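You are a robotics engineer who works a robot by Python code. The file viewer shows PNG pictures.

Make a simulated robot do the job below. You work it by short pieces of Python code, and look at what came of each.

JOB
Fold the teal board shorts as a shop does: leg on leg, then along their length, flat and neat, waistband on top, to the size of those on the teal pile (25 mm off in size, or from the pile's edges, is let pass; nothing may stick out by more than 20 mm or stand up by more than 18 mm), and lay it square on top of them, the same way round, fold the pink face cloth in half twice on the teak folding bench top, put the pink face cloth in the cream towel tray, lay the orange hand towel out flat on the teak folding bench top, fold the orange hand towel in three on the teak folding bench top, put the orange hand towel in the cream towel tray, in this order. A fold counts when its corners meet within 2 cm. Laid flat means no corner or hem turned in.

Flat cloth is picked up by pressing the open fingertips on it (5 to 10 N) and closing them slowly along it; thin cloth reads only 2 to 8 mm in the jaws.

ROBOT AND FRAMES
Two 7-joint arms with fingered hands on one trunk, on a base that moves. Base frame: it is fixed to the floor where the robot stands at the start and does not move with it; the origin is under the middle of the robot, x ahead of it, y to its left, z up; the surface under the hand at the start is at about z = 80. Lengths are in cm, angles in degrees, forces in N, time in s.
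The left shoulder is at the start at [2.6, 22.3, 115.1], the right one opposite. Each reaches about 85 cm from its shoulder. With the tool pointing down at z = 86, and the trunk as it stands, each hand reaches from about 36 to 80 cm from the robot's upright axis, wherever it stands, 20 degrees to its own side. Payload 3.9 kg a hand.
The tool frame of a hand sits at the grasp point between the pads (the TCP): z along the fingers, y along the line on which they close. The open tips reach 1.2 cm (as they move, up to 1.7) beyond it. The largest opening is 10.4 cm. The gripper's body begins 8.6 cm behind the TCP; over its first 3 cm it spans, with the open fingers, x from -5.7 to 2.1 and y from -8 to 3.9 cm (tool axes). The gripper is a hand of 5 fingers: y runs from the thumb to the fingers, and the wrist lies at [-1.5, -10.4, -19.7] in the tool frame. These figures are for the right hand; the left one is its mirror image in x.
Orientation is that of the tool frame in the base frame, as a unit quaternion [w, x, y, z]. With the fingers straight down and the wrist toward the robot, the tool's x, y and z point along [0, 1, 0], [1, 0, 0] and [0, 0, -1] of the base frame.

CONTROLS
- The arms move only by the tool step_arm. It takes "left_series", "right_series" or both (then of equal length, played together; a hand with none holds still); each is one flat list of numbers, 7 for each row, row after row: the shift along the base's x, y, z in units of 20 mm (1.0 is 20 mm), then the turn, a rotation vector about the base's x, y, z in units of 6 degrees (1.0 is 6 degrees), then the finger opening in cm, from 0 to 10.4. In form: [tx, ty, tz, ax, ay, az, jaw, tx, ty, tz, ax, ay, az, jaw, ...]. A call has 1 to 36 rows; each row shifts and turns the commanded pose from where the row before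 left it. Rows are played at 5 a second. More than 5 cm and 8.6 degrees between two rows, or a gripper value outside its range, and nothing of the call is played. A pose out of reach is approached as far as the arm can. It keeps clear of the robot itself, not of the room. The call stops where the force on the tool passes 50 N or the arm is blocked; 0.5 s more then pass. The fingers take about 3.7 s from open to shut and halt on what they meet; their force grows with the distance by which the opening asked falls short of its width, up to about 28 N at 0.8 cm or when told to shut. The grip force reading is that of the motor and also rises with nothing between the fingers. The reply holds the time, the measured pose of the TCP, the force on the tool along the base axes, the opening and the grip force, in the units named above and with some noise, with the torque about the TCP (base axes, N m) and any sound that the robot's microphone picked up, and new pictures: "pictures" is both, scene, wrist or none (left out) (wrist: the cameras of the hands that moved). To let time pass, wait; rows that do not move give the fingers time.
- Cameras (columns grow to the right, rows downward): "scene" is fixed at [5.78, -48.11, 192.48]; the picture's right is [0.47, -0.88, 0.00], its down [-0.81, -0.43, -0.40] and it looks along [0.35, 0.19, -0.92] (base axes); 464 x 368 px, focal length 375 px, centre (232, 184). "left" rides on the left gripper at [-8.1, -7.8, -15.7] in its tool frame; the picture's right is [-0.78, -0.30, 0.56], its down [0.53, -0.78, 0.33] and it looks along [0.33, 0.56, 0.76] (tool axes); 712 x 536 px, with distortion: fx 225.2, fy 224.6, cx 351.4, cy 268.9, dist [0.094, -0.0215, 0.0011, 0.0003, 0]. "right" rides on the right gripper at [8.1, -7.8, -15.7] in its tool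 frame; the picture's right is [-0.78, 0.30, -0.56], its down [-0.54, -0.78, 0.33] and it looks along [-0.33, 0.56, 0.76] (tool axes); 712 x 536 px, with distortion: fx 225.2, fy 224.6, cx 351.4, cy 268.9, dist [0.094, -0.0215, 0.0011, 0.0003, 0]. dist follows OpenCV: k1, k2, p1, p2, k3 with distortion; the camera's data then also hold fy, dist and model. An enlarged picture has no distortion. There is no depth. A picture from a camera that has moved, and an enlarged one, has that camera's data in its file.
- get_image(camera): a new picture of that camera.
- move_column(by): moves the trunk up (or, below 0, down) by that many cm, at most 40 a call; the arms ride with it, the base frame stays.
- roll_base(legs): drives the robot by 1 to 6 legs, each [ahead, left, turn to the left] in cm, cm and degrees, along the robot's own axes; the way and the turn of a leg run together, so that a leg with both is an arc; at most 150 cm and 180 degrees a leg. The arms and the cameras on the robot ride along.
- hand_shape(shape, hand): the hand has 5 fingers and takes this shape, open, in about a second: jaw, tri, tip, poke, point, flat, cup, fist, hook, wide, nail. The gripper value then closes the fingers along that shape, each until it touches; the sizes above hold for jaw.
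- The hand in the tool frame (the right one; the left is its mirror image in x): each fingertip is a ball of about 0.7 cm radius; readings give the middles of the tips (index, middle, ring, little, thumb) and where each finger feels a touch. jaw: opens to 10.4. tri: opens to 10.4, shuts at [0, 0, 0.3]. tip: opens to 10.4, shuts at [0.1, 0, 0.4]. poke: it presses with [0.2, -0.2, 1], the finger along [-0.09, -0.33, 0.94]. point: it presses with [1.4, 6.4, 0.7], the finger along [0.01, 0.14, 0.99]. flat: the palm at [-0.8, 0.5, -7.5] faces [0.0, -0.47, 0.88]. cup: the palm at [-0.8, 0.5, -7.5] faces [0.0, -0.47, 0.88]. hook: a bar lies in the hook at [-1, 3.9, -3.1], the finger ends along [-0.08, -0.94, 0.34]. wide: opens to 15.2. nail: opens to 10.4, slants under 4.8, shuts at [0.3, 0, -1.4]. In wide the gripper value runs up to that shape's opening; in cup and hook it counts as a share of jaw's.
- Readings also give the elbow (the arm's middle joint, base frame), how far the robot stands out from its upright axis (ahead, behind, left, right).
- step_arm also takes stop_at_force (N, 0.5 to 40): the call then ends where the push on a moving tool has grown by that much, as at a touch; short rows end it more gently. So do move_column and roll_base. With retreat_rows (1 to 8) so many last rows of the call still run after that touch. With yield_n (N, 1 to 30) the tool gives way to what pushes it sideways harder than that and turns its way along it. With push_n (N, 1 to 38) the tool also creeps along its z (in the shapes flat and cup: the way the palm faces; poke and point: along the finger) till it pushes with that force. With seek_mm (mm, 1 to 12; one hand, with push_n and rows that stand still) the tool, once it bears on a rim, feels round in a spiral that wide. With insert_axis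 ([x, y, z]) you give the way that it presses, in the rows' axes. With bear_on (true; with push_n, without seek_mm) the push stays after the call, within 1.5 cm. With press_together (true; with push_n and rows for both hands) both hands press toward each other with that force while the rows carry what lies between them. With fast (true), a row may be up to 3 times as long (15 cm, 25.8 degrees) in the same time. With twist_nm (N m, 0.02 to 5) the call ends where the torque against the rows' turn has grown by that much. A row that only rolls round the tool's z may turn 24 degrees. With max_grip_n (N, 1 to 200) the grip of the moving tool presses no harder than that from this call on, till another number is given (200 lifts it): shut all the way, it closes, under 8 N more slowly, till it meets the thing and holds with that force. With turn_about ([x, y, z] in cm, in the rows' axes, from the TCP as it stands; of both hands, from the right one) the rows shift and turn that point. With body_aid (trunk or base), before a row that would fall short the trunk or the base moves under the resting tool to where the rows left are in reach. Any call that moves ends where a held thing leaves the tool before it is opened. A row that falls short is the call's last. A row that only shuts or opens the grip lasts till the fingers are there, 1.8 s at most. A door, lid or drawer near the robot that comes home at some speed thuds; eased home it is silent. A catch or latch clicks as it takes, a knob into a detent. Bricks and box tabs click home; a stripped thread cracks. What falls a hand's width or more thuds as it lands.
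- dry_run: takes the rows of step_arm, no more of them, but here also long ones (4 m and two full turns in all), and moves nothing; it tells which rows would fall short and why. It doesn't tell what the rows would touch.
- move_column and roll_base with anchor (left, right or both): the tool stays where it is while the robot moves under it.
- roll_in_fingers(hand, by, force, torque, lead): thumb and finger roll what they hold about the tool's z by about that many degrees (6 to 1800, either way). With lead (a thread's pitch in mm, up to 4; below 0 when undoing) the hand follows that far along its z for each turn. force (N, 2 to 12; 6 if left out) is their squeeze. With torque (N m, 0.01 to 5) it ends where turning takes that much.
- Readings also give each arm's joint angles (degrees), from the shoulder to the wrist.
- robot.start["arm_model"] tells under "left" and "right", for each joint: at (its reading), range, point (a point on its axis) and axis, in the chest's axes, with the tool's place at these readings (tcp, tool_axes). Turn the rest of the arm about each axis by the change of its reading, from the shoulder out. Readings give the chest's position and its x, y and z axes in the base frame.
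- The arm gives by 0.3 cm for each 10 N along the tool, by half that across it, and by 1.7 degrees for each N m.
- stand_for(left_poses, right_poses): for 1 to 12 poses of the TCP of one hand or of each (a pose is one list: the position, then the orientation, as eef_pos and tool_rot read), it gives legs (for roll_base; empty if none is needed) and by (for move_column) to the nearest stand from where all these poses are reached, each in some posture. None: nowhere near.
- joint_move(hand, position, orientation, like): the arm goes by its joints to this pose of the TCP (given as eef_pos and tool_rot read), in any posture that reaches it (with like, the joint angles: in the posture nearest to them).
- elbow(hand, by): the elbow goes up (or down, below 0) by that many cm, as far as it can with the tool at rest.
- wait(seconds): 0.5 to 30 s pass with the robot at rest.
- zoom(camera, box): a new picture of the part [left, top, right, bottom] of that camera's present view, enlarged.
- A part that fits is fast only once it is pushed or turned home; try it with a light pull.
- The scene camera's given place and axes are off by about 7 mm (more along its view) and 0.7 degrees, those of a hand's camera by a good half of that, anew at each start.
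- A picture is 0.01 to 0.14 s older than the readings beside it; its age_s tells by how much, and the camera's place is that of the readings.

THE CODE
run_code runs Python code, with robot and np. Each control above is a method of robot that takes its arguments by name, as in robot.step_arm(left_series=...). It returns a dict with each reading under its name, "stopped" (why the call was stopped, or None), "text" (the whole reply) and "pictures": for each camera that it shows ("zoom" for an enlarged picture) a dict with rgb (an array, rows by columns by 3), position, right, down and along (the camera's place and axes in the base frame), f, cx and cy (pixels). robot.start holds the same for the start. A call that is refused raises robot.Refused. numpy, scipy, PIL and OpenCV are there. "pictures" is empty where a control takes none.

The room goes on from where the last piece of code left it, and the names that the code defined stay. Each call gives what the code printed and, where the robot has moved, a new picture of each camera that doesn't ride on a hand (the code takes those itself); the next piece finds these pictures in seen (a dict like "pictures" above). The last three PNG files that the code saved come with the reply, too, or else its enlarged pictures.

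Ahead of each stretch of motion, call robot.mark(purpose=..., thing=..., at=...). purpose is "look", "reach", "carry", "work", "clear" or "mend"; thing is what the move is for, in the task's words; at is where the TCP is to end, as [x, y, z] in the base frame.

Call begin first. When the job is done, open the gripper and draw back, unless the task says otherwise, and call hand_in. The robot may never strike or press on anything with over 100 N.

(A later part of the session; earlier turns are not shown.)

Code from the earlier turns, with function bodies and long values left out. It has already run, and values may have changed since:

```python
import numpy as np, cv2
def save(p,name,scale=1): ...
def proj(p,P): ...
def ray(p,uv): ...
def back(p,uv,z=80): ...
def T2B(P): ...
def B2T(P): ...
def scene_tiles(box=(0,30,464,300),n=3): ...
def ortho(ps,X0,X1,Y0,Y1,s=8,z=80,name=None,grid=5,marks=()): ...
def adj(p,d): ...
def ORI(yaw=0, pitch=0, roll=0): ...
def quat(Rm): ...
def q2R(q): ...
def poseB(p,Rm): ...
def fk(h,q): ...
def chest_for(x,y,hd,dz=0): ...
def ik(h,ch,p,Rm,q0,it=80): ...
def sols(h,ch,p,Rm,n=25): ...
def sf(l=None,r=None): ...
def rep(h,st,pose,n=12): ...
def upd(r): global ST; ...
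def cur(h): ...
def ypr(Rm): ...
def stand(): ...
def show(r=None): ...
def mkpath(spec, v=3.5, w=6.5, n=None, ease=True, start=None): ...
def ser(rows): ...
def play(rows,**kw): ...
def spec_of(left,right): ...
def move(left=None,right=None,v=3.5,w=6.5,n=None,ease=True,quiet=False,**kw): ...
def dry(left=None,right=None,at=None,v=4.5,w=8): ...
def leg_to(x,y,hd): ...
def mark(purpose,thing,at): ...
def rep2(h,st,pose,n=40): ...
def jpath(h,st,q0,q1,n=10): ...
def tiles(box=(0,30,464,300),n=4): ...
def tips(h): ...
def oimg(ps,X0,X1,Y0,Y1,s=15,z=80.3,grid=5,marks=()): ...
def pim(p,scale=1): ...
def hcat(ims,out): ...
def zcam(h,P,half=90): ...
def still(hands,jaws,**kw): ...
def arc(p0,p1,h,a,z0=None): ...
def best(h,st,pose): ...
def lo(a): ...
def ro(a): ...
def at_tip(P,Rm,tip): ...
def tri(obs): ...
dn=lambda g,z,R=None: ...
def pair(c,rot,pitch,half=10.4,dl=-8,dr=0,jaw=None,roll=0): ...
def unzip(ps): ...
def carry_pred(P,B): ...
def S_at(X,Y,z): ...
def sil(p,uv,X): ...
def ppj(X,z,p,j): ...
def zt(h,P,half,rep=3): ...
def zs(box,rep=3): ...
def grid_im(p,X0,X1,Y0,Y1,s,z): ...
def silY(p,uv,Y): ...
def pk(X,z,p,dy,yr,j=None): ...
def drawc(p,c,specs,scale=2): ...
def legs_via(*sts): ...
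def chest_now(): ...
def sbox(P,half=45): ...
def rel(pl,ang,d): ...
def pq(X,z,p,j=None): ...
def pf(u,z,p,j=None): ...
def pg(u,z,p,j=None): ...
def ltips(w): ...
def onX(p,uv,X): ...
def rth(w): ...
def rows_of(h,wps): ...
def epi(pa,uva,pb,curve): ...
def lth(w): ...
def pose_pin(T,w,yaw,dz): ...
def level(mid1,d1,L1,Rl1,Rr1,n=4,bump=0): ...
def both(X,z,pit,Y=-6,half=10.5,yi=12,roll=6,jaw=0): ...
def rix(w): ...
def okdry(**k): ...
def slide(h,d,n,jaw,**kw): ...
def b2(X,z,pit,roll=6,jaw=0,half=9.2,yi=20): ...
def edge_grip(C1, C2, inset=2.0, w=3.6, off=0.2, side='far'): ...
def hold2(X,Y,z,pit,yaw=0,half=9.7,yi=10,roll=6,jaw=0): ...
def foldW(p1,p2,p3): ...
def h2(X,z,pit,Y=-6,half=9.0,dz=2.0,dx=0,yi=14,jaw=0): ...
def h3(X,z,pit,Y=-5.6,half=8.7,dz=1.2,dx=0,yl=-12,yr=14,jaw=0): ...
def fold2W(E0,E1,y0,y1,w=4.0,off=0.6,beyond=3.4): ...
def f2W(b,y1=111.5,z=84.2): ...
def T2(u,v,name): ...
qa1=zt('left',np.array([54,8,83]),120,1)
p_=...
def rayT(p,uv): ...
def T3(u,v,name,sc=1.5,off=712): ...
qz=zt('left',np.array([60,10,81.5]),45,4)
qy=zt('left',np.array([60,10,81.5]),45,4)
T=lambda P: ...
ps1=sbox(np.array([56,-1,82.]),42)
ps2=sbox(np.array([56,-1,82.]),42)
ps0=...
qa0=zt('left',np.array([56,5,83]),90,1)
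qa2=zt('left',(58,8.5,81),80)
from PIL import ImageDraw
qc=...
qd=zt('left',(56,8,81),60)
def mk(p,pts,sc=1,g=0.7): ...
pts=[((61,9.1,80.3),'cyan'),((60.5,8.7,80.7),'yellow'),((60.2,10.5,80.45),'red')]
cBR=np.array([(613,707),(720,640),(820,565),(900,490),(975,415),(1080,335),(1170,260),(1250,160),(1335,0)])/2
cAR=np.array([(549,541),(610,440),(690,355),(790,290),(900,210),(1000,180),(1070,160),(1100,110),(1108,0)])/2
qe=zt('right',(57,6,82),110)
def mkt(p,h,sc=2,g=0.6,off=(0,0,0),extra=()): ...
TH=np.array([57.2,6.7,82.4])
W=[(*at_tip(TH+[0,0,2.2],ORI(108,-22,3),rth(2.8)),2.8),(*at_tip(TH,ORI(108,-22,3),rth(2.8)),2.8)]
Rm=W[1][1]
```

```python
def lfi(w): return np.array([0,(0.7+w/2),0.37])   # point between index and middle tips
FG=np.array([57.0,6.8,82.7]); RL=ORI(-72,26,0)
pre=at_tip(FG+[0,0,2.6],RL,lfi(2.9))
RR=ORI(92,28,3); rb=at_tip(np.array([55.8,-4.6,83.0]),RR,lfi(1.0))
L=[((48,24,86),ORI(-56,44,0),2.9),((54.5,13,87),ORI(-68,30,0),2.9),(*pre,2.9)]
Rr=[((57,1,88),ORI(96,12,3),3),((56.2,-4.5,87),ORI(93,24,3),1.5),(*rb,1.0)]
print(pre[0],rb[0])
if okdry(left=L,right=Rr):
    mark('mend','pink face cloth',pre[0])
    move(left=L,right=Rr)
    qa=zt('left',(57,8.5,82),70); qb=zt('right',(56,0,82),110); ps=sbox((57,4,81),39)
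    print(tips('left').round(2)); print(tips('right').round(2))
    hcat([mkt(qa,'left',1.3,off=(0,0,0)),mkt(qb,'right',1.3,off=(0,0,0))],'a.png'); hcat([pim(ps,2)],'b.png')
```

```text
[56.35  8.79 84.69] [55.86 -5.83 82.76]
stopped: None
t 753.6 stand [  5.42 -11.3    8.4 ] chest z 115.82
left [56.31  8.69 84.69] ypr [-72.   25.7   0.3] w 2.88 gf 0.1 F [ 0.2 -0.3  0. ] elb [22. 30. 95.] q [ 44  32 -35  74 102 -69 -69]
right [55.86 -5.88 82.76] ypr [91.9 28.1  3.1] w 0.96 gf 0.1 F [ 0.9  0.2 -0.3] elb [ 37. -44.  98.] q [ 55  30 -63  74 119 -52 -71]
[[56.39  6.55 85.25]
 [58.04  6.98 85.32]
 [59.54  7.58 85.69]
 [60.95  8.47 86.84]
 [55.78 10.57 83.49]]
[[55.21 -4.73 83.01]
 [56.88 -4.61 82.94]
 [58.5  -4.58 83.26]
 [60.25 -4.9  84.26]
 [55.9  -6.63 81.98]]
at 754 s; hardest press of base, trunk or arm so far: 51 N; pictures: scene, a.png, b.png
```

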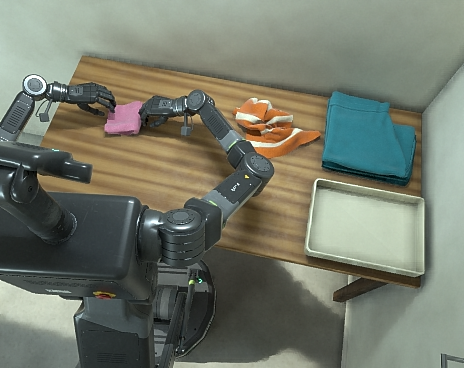

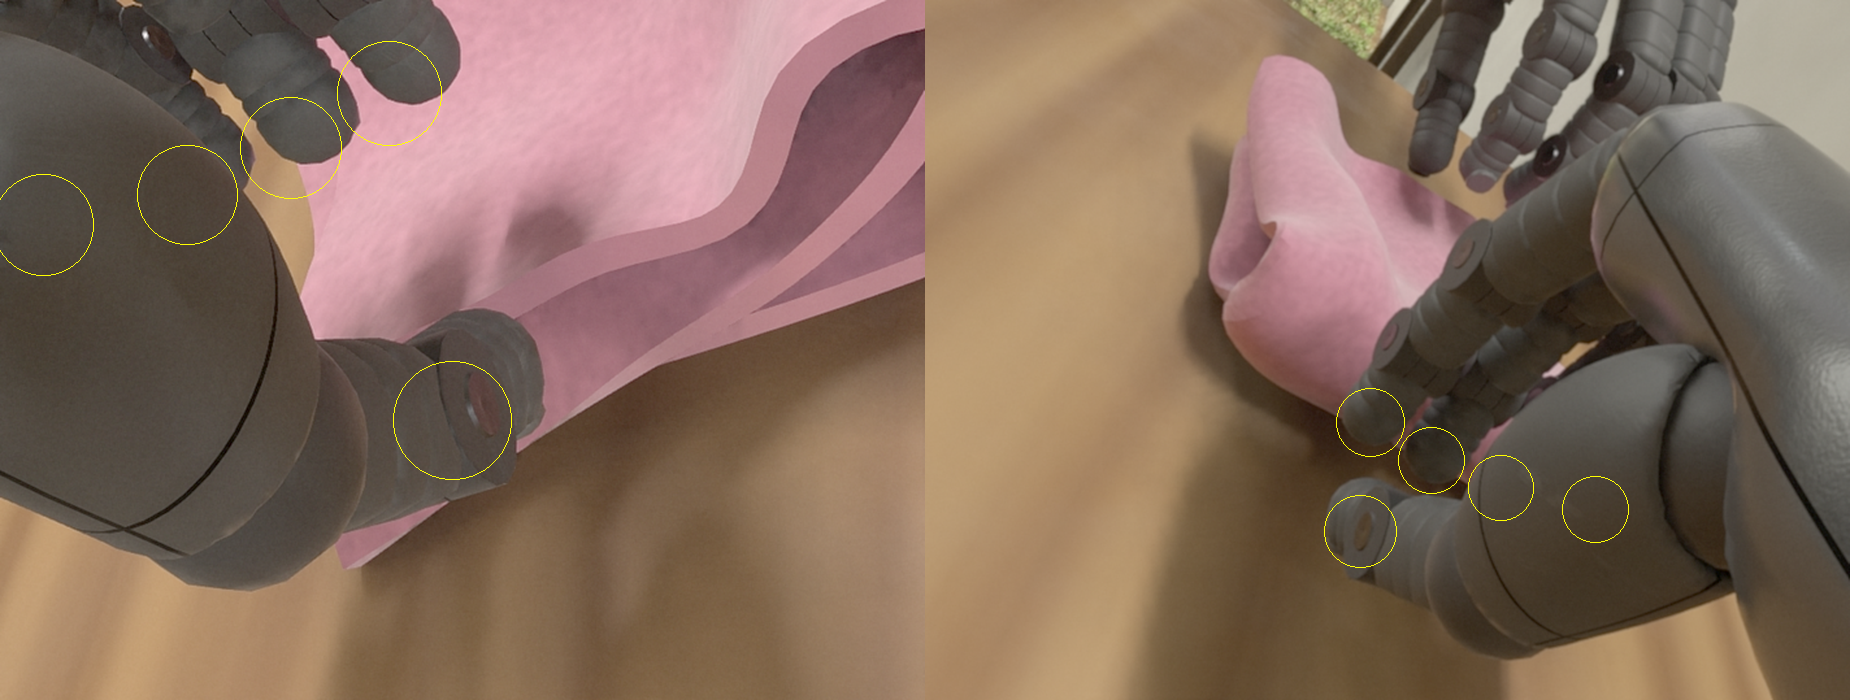

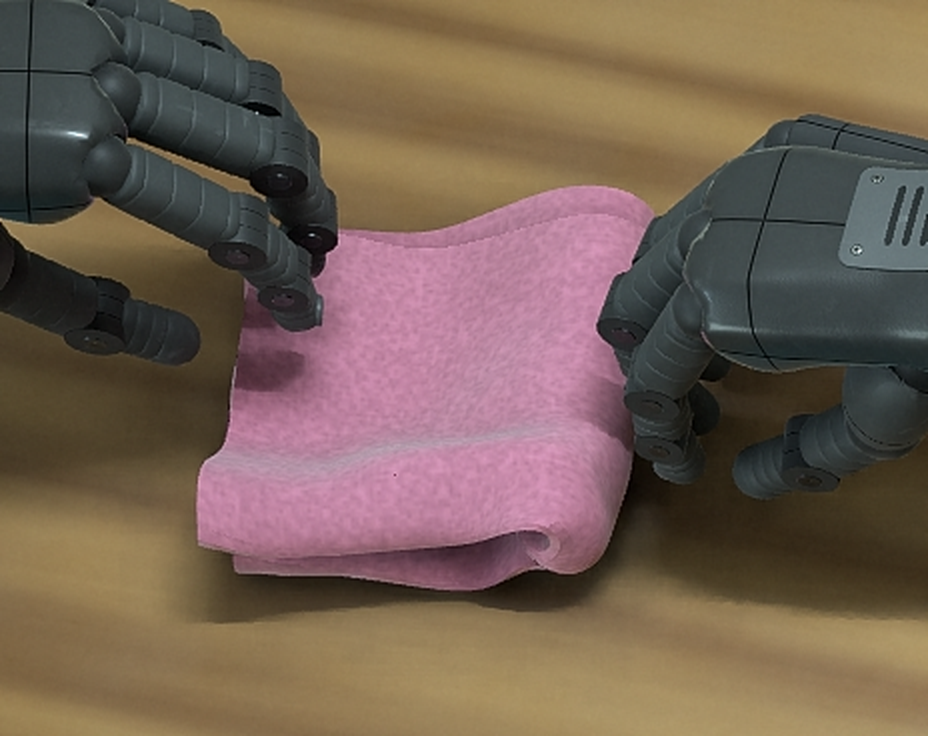

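```python
g=at_tip(FG+[0,0,-0.05],RL,lfi(2.9))
mark('mend','pink face cloth',g[0])
move(left=[(*g,2.9)],v=0.8,stop_at_force=3)
qa=zt('left',(57,8.5,81.5),70); qb=zt('right',(56,4,82),70); ps=sbox((57,4,81),39)
print(tips('left').round(2))
hcat([mk(qa,[],1.3),mk(qb,[],1.3)],'a.png'); hcat([pim(ps,2)],'b.png')
```

```text
stopped: None
t 755.1 stand [  5.42 -11.3    8.4 ] chest z 115.82
left [56.32  8.89 82.11] ypr [-72.   26.3   0. ] w 2.91 gf 0.1 F [0.1 0.1 1.1] elb [22. 30. 95.] q [ 43  31 -34  71 103 -68 -74]
right [55.87 -5.87 82.78] ypr [91.9 28.   3.2] w 1.02 gf 0.0 F [ 1.2  0.3 -0.3] elb [ 37. -45.  98.] q [ 55  30 -63  74 119 -52 -71]
[[56.41  6.76 82.7 ]
 [58.06  7.19 82.76]
 [59.55  7.8  83.12]
 [60.96  8.7  84.27]
 [55.79 10.75 80.88]]
at 755 s; hardest press of base, trunk or arm so far: 51 N; pictures: scene, a.png, b.png
```

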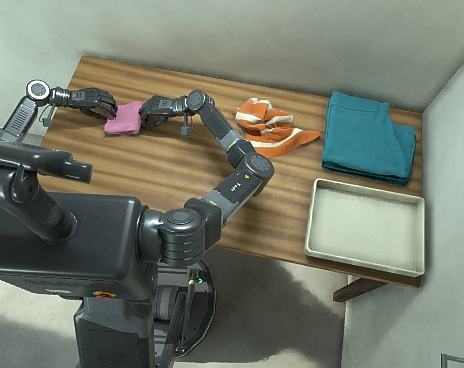

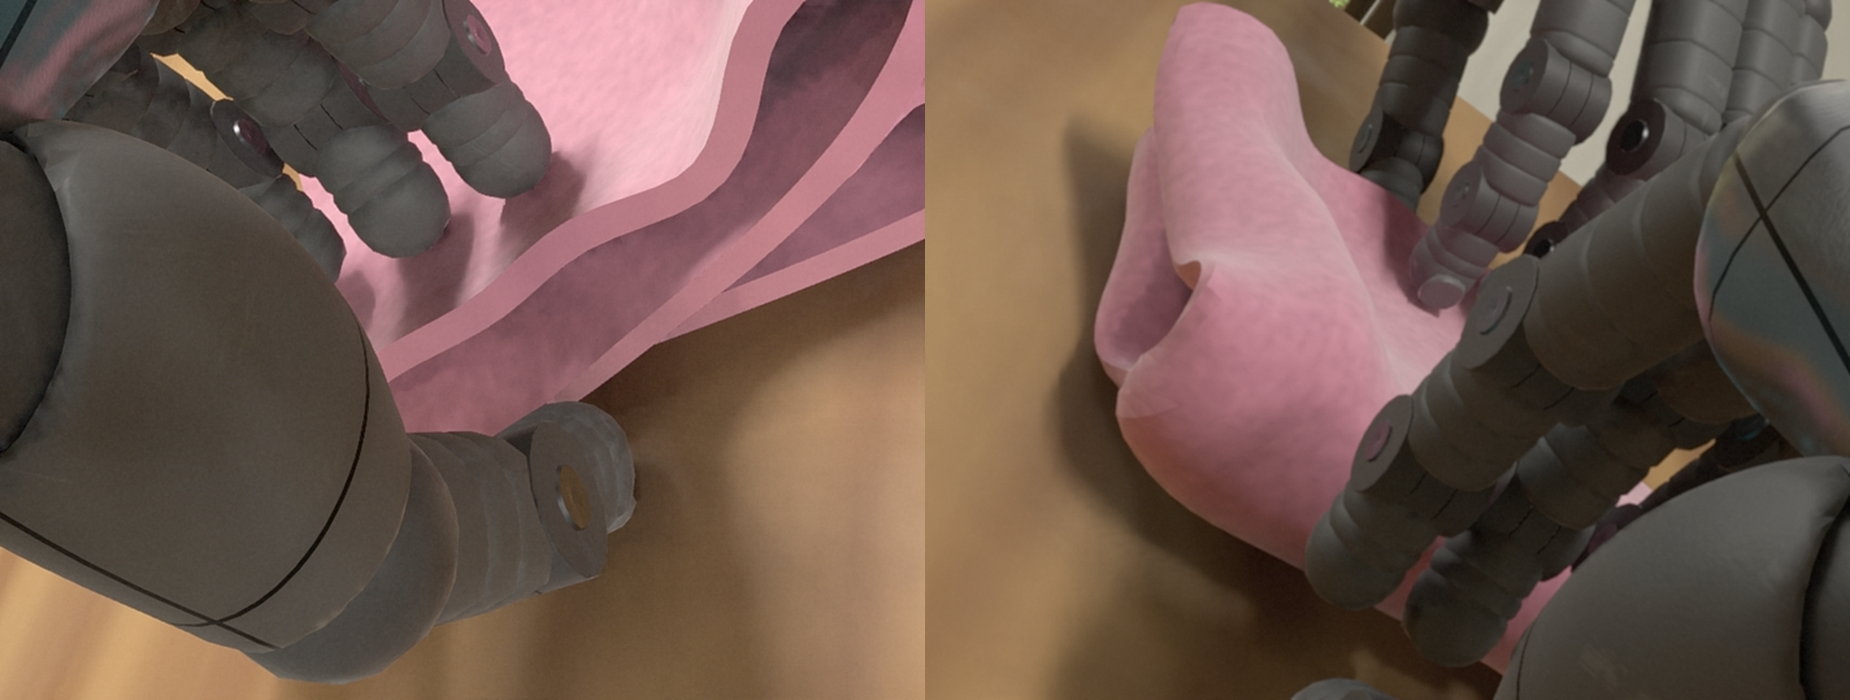

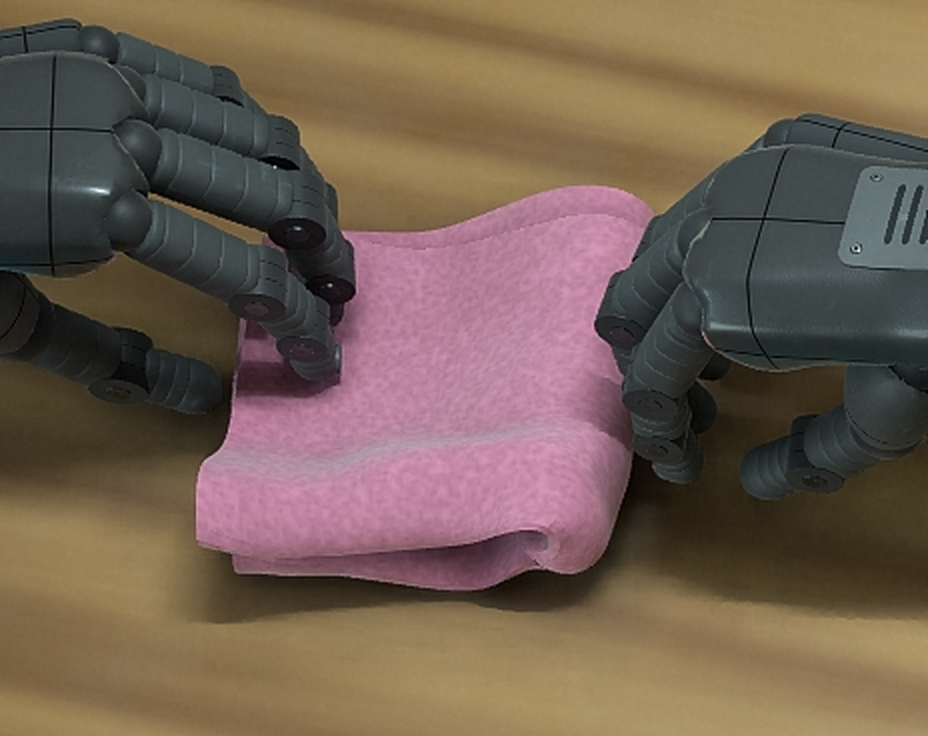

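```python
t=tips('left'); FG=(t[0]*0.65+t[1]*0.35); print(FG)
W=[(*at_tip(FG,ORI(-72,30,0),lfi(2.4)),2.4),(*at_tip(FG,ORI(-72,33,0),lfi(1.9)),1.9),(*at_tip(FG,ORI(-72,30,0),lfi(1.3)),1.3)]
mark('mend','pink face cloth',W[-1][0])
move(left=W,n=6,ease=False,max_grip_n=9)
qa=zt('left',(57,8.5,81.5),70); qb=zt('right',(56,4,82),70); ps=sbox((57,4,81),39)
print(tips('left').round(2))
hcat([mk(qa,[],1.3),pim(ps,2)],'a.png')
```

```text
[56.99  6.91 82.72]
stopped: None
t 756.7 stand [  5.42 -11.3    8.4 ] chest z 115.81
left [56.63  8.19 82.3 ] ypr [-72.3  30.   -0.1] w 1.31 gf 5.8 F [-0.1  0.1  0.2] elb [22. 29. 94.] q [ 42  30 -34  69 106 -68 -77]
right [55.87 -5.87 82.78] ypr [91.9 28.   3.2] w 1.02 gf 0.1 F [ 1.   0.3 -0.3] elb [ 37. -45.  98.] q [ 55  30 -63  74 119 -52 -71]
[[56.45  7.04 82.55]
 [58.08  7.31 82.64]
 [59.4   8.24 82.77]
 [60.87  9.14 83.83]
 [56.37  8.68 81.9 ]]
at 757 s; hardest press of base, trunk or arm so far: 51 N; pictures: scene, a.png
```

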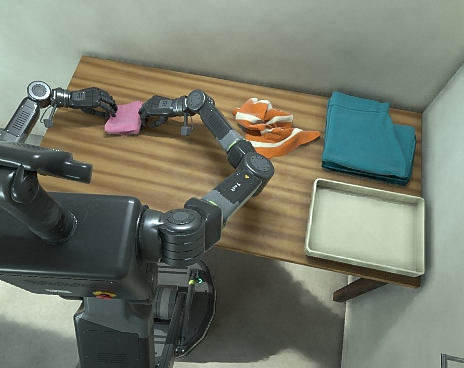

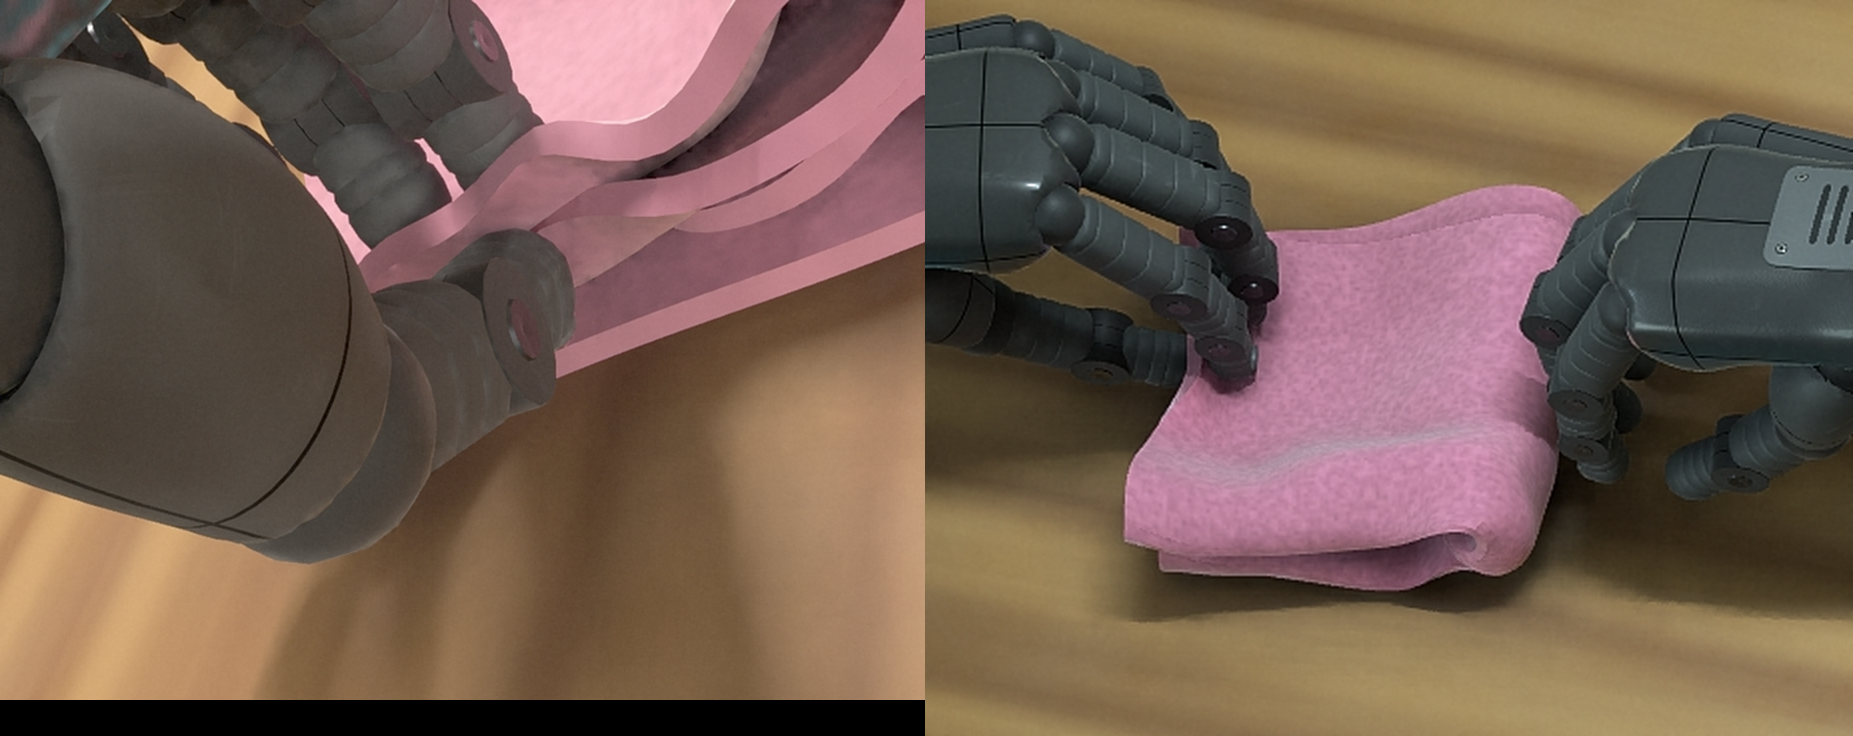

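```python
p,Rm=cur('left')
mark('mend','pink face cloth',p+[0,0,2.5])
move(left=[(p+[0.05,-0.2,2.5],Rm,1.2)],v=0.9)
qa=zt('left',(57,8.5,82),80); qb=zt('right',(56,4,82),70); ps=sbox((57,4,81),39)
print(tips('left').round(2))
hcat([mk(qa,[],1.3),pim(ps,2)],'a.png')
```

```text
stopped: None
t 758.2 stand [  5.42 -11.3    8.4 ] chest z 115.81
left [56.63  8.02 84.89] ypr [-72.3  30.    0. ] w 0.99 gf 0.2 F [-0.1 -0.2  0.1] elb [22. 30. 95.] q [ 44  31 -34  72 106 -68 -73]
right [55.87 -5.87 82.78] ypr [91.9 28.   3.2] w 1.02 gf 0.1 F [ 1.   0.3 -0.3] elb [ 37. -45.  98.] q [ 55  30 -63  74 119 -52 -71]
[[56.48  6.63 85.18]
 [58.09  7.07 85.19]
 [59.49  7.7  85.59]
 [61.03  8.55 86.69]
 [56.29  9.08 83.97]]
at 758 s; hardest press of base, trunk or arm so far: 51 N; pictures: scene, a.png
```

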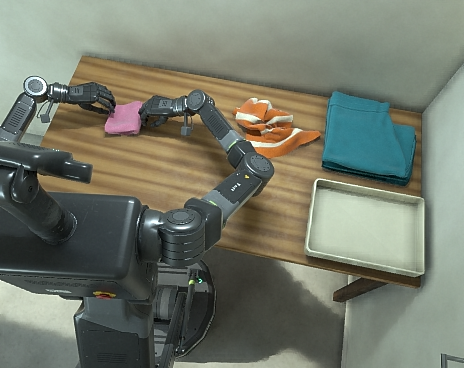

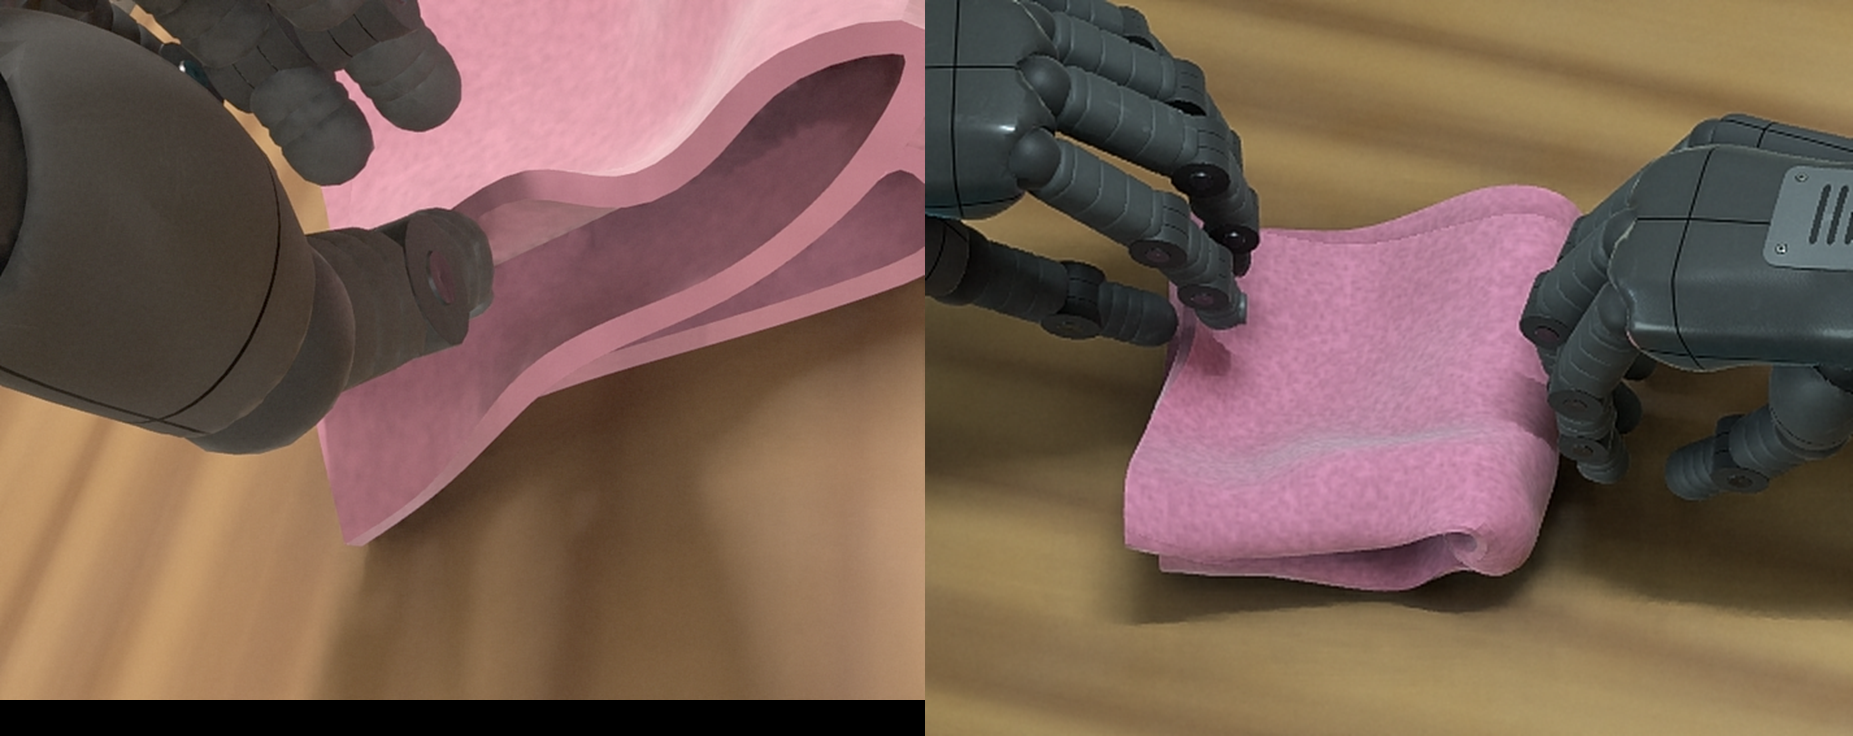

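```python
FG=np.array([57.0,6.7,82.7])
W0=[(*at_tip(FG+[0,0,1.9],ORI(-72,27,0),lfi(2.9)),2.9),(*at_tip(FG,ORI(-72,26,0),lfi(2.9)),2.9)]
mark('mend','pink face cloth',W0[-1][0])
move(left=W0[:1],n=3,ease=False,quiet=True); move(left=W0[1:],v=0.8,quiet=True)
W=[(*at_tip(FG,ORI(-72,30,0),lfi(2.4)),2.4),(*at_tip(FG,ORI(-72,33,0),lfi(1.9)),1.9),(*at_tip(FG,ORI(-72,31,0),lfi(1.3)),1.3),(*at_tip(FG,ORI(-72,29,0),lfi(0.8)),0)]
move(left=W,n=7,ease=False,max_grip_n=9,quiet=True); still(['left'],[0,0]); show()
print(tips('left').round(2))
q1=zt('left',(57,8.5,82),80)
p,Rm=cur('left')
move(left=[(p+[0.05,-0.2,2.5],Rm,0)],v=0.9)
qa=zt('left',(57,8.5,82),80); qb=zt('right',(56,4,82),70); ps=sbox((57,4,81),39)
print(tips('left').round(2))
hcat([mk(q1,[],1.3),mk(qa,[],1.3)],'a.png'); hcat([pim(ps,2),mk(qb,[],1.3)],'b.png')
```

```text
t 762.9 stand [  5.42 -11.3    8.4 ] chest z 115.81
left [56.69  7.75 82.43] ypr [-72.1  28.7   0.3] w 0.9 gf 8.8 F [-0.1 -0.2  0.3] elb [22. 29. 94.] q [ 42  30 -34  70 104 -68 -75]
right [55.87 -5.88 82.77] ypr [91.9 28.   3.2] w 1.02 gf 0.0 F [ 1.2  0.5 -0.4] elb [ 37. -45.  98.] q [ 55  30 -63  74 119 -52 -71]
[[56.46  6.53 82.54]
 [58.01  7.06 82.63]
 [59.46  8.11 82.65]
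 [60.83  8.96 83.84]
 [56.42  8.34 82.  ]]
stopped: None
t 764.2 stand [  5.42 -11.3    8.4 ] chest z 115.81
left [56.69  7.64 84.98] ypr [-72.1  28.6   0.4] w 0.86 gf 9.2 F [-0.1 -0.3  0.1] elb [22. 30. 95.] q [ 44  31 -35  74 104 -67 -71]
right [55.87 -5.88 82.78] ypr [91.9 28.   3.2] w 1.02 gf 0.0 F [ 1.2  0.4 -0.4] elb [ 37. -45.  98.] q [ 55  30 -63  74 119 -52 -71]
[[56.46  6.42 85.09]
 [58.01  6.94 85.18]
 [59.6   8.   85.3 ]
 [60.82  8.84 86.39]
 [56.42  8.22 84.55]]
at 764 s; hardest press of base, trunk or arm so far: 51 N; pictures: scene, a.png, b.png
```

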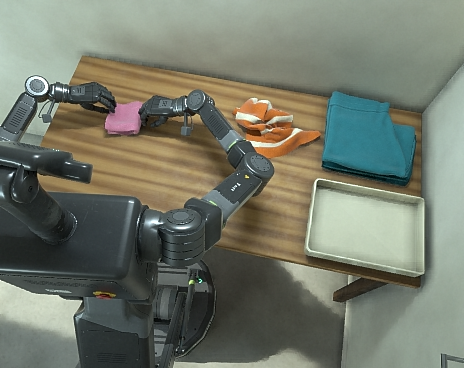

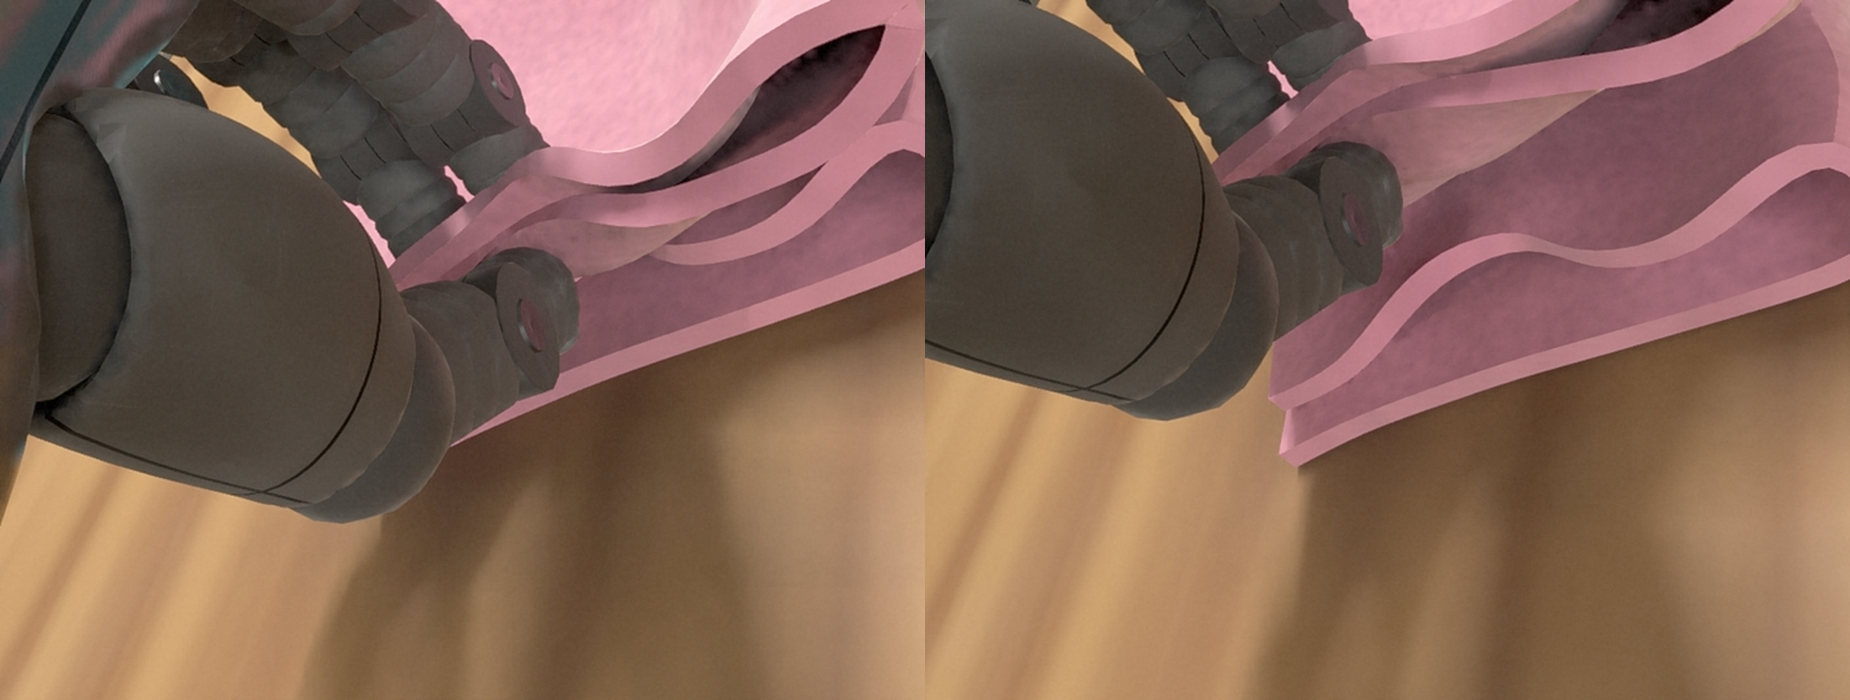

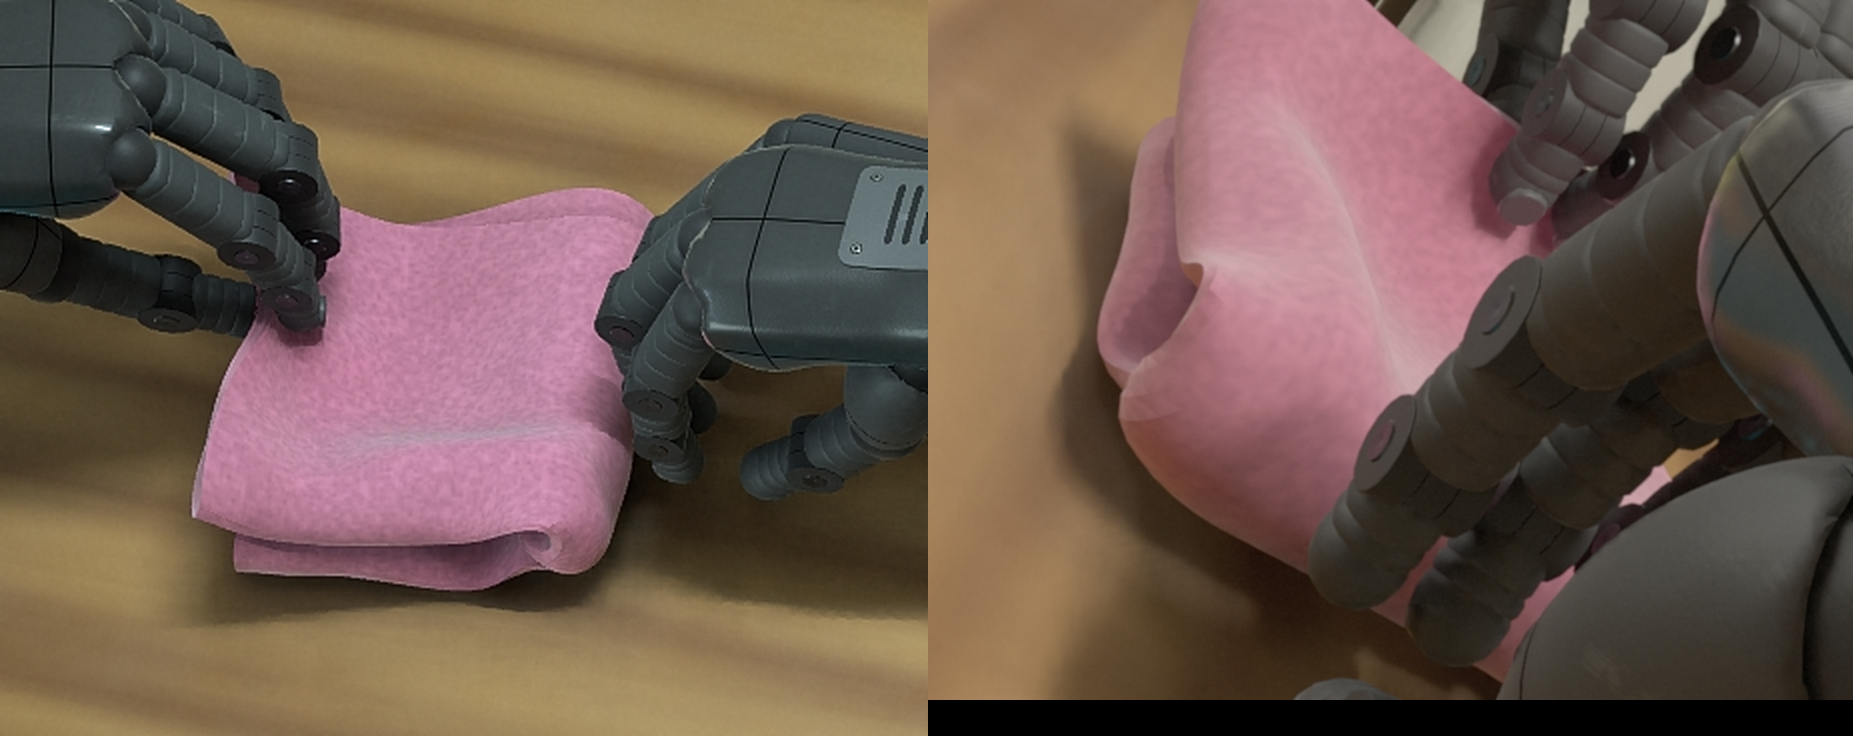

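```python
print(B2T(qa['position']))
print('AL top',B2T(back(qa,np.array([355,455])/1.3,80.65)),'low',B2T(back(qa,np.array([373,467])/1.3,80.2)))
for z in (81,81.3,81.6): print('BL',z,B2T(back(qa,np.array([343,398])/1.3,z)))
qlow=qa
print('tube low end',B2T(back(qa,np.array([800,300])/1.3,80.2)))
```

```text
[44.53 18.71 95.  ]
AL top [[60.55  8.9  80.65]] low [[60.54  8.88 80.2 ]]
BL 81 [[60.83  8.01 81.  ]]
BL 81.3 [[60.48  8.24 81.3 ]]
BL 81.6 [[60.14  8.47 81.6 ]]
tube low end [[52.78  7.33 80.2 ]]
at 764 s; hardest press of base, trunk or arm so far: 51 N; pictures: none, as the robot has not moved
```

```python
p,Rm=cur('left'); R2=ORI(-79,28.6,0.4)
mark('work','pink face cloth',p+[0.1,-1.45,-1.5])
move(left=[(p+[0.1,-1.3,0.1],R2,0),(p+[0.1,-1.5,-1.5],R2,0)],v=0.8,w=3)
qa=zt('left',(57,7.5,82),80); qb=zt('right',(56,4,82),70); ps=sbox((57,4,81),39)
print(tips('left').round(2))
pts=[((60.55,8.9,80.65),'cyan'),((60.48,8.24,81.3),'yellow'),((52.78,7.33,80.2),'red')]
hcat([mk(qa,pts,1.3),pim(ps,2)],'a.png')
```

```text
stopped: None
t 765.8 stand [  5.42 -11.3    8.4 ] chest z 115.81
left [56.82  6.06 83.52] ypr [-79.   28.9   0.1] w 0.86 gf 9.2 F [-0.1 -0.1  0.6] elb [24. 28. 95.] q [ 47  27 -36  65 106 -74 -78]
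right [55.88 -5.9  82.78] ypr [91.9 28.   3.2] w 1.02 gf 0.0 F [ 1.1  0.5 -0.1] elb [ 37. -45.  98.] q [ 55  30 -63  74 119 -52 -71]
[[56.43  4.88 83.64]
 [58.04  5.21 83.72]
 [59.75  6.07 83.83]
 [61.07  6.76 84.91]
 [56.61  6.67 83.09]]
at 766 s; hardest press of base, trunk or arm so far: 51 N; pictures: scene, a.png
```

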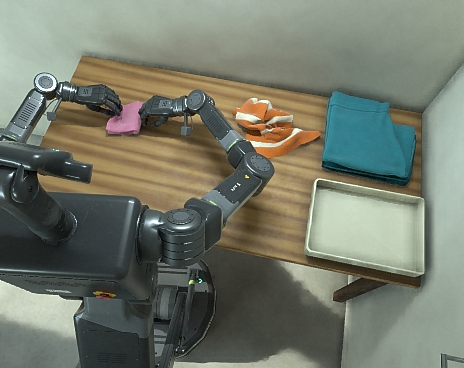

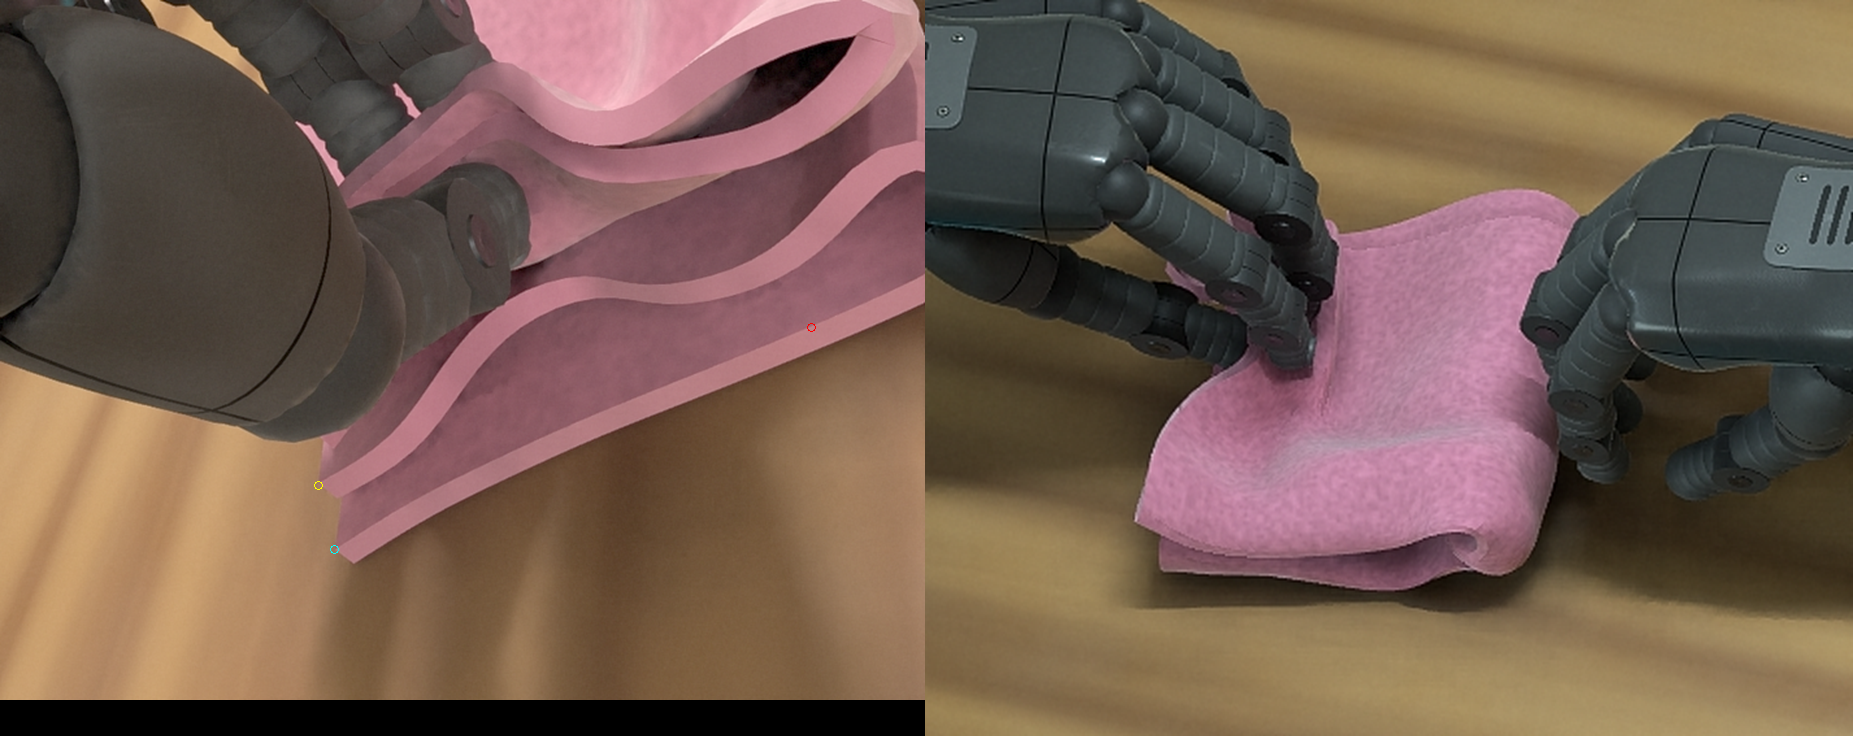

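```python
RL=ORI(-77,30,0); lp=at_tip(np.array([57.0,6.35,87.0]),RL,lfi(0.5))
RR=ORI(97,11,3); F1=np.array([57.6,1.7,87.3]); rp=at_tip(F1,RR,lfi(6.3))
L=[((lp[0]+[0,-0.4,-1.2]),RL,0),(*lp,0)]
Rr=[((56.8,-5.2,87.0),ORI(95,18,3),4.5),(*rp,6.3)]
if okdry(left=L,right=Rr):
    mark('work','pink face cloth',rp[0])
    move(left=L,right=Rr,n=10)
    still(['right'],[6.3])
    qa=zt('left',(57,5,83),110); qb=zt('right',(57,2,83),90); ps=sbox((57,4,81),39)
    print(tips('left').round(2)); print(tips('right').round(2))
    hcat([mk(qa,pts,1.3),mk(qb,[],1.3)],'a.png'); hcat([pim(ps,2)],'b.png')
```

```text
stopped: None
t 768.2 stand [  5.42 -11.3    8.4 ] chest z 115.79
left [56.77  7.39 86.78] ypr [-77.2  30.    0.2] w 0.86 gf 9.3 F [ 0.2 -0.4 -0.3] elb [24. 29. 96.] q [ 47  30 -34  70 107 -74 -74]
right [58.08 -2.09 86.9 ] ypr [97.2 10.8  3.2] w 6.14 gf 0.1 F [ 0.9  0.4 -0.4] elb [ 42. -38. 105.] q [ 72  20 -74  66 109 -61 -56]
[[56.42  6.17 86.92]
 [58.01  6.56 87.  ]
 [59.69  7.47 87.1 ]
 [60.98  8.23 88.18]
 [56.54  7.96 86.33]]
[[56.98  1.53 87.32]
 [58.65  1.81 87.15]
 [60.42  2.11 87.48]
 [61.95  2.29 88.66]
 [58.53 -5.87 85.87]]
at 769 s; hardest press of base, trunk or arm so far: 51 N; pictures: scene, a.png, b.png
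```

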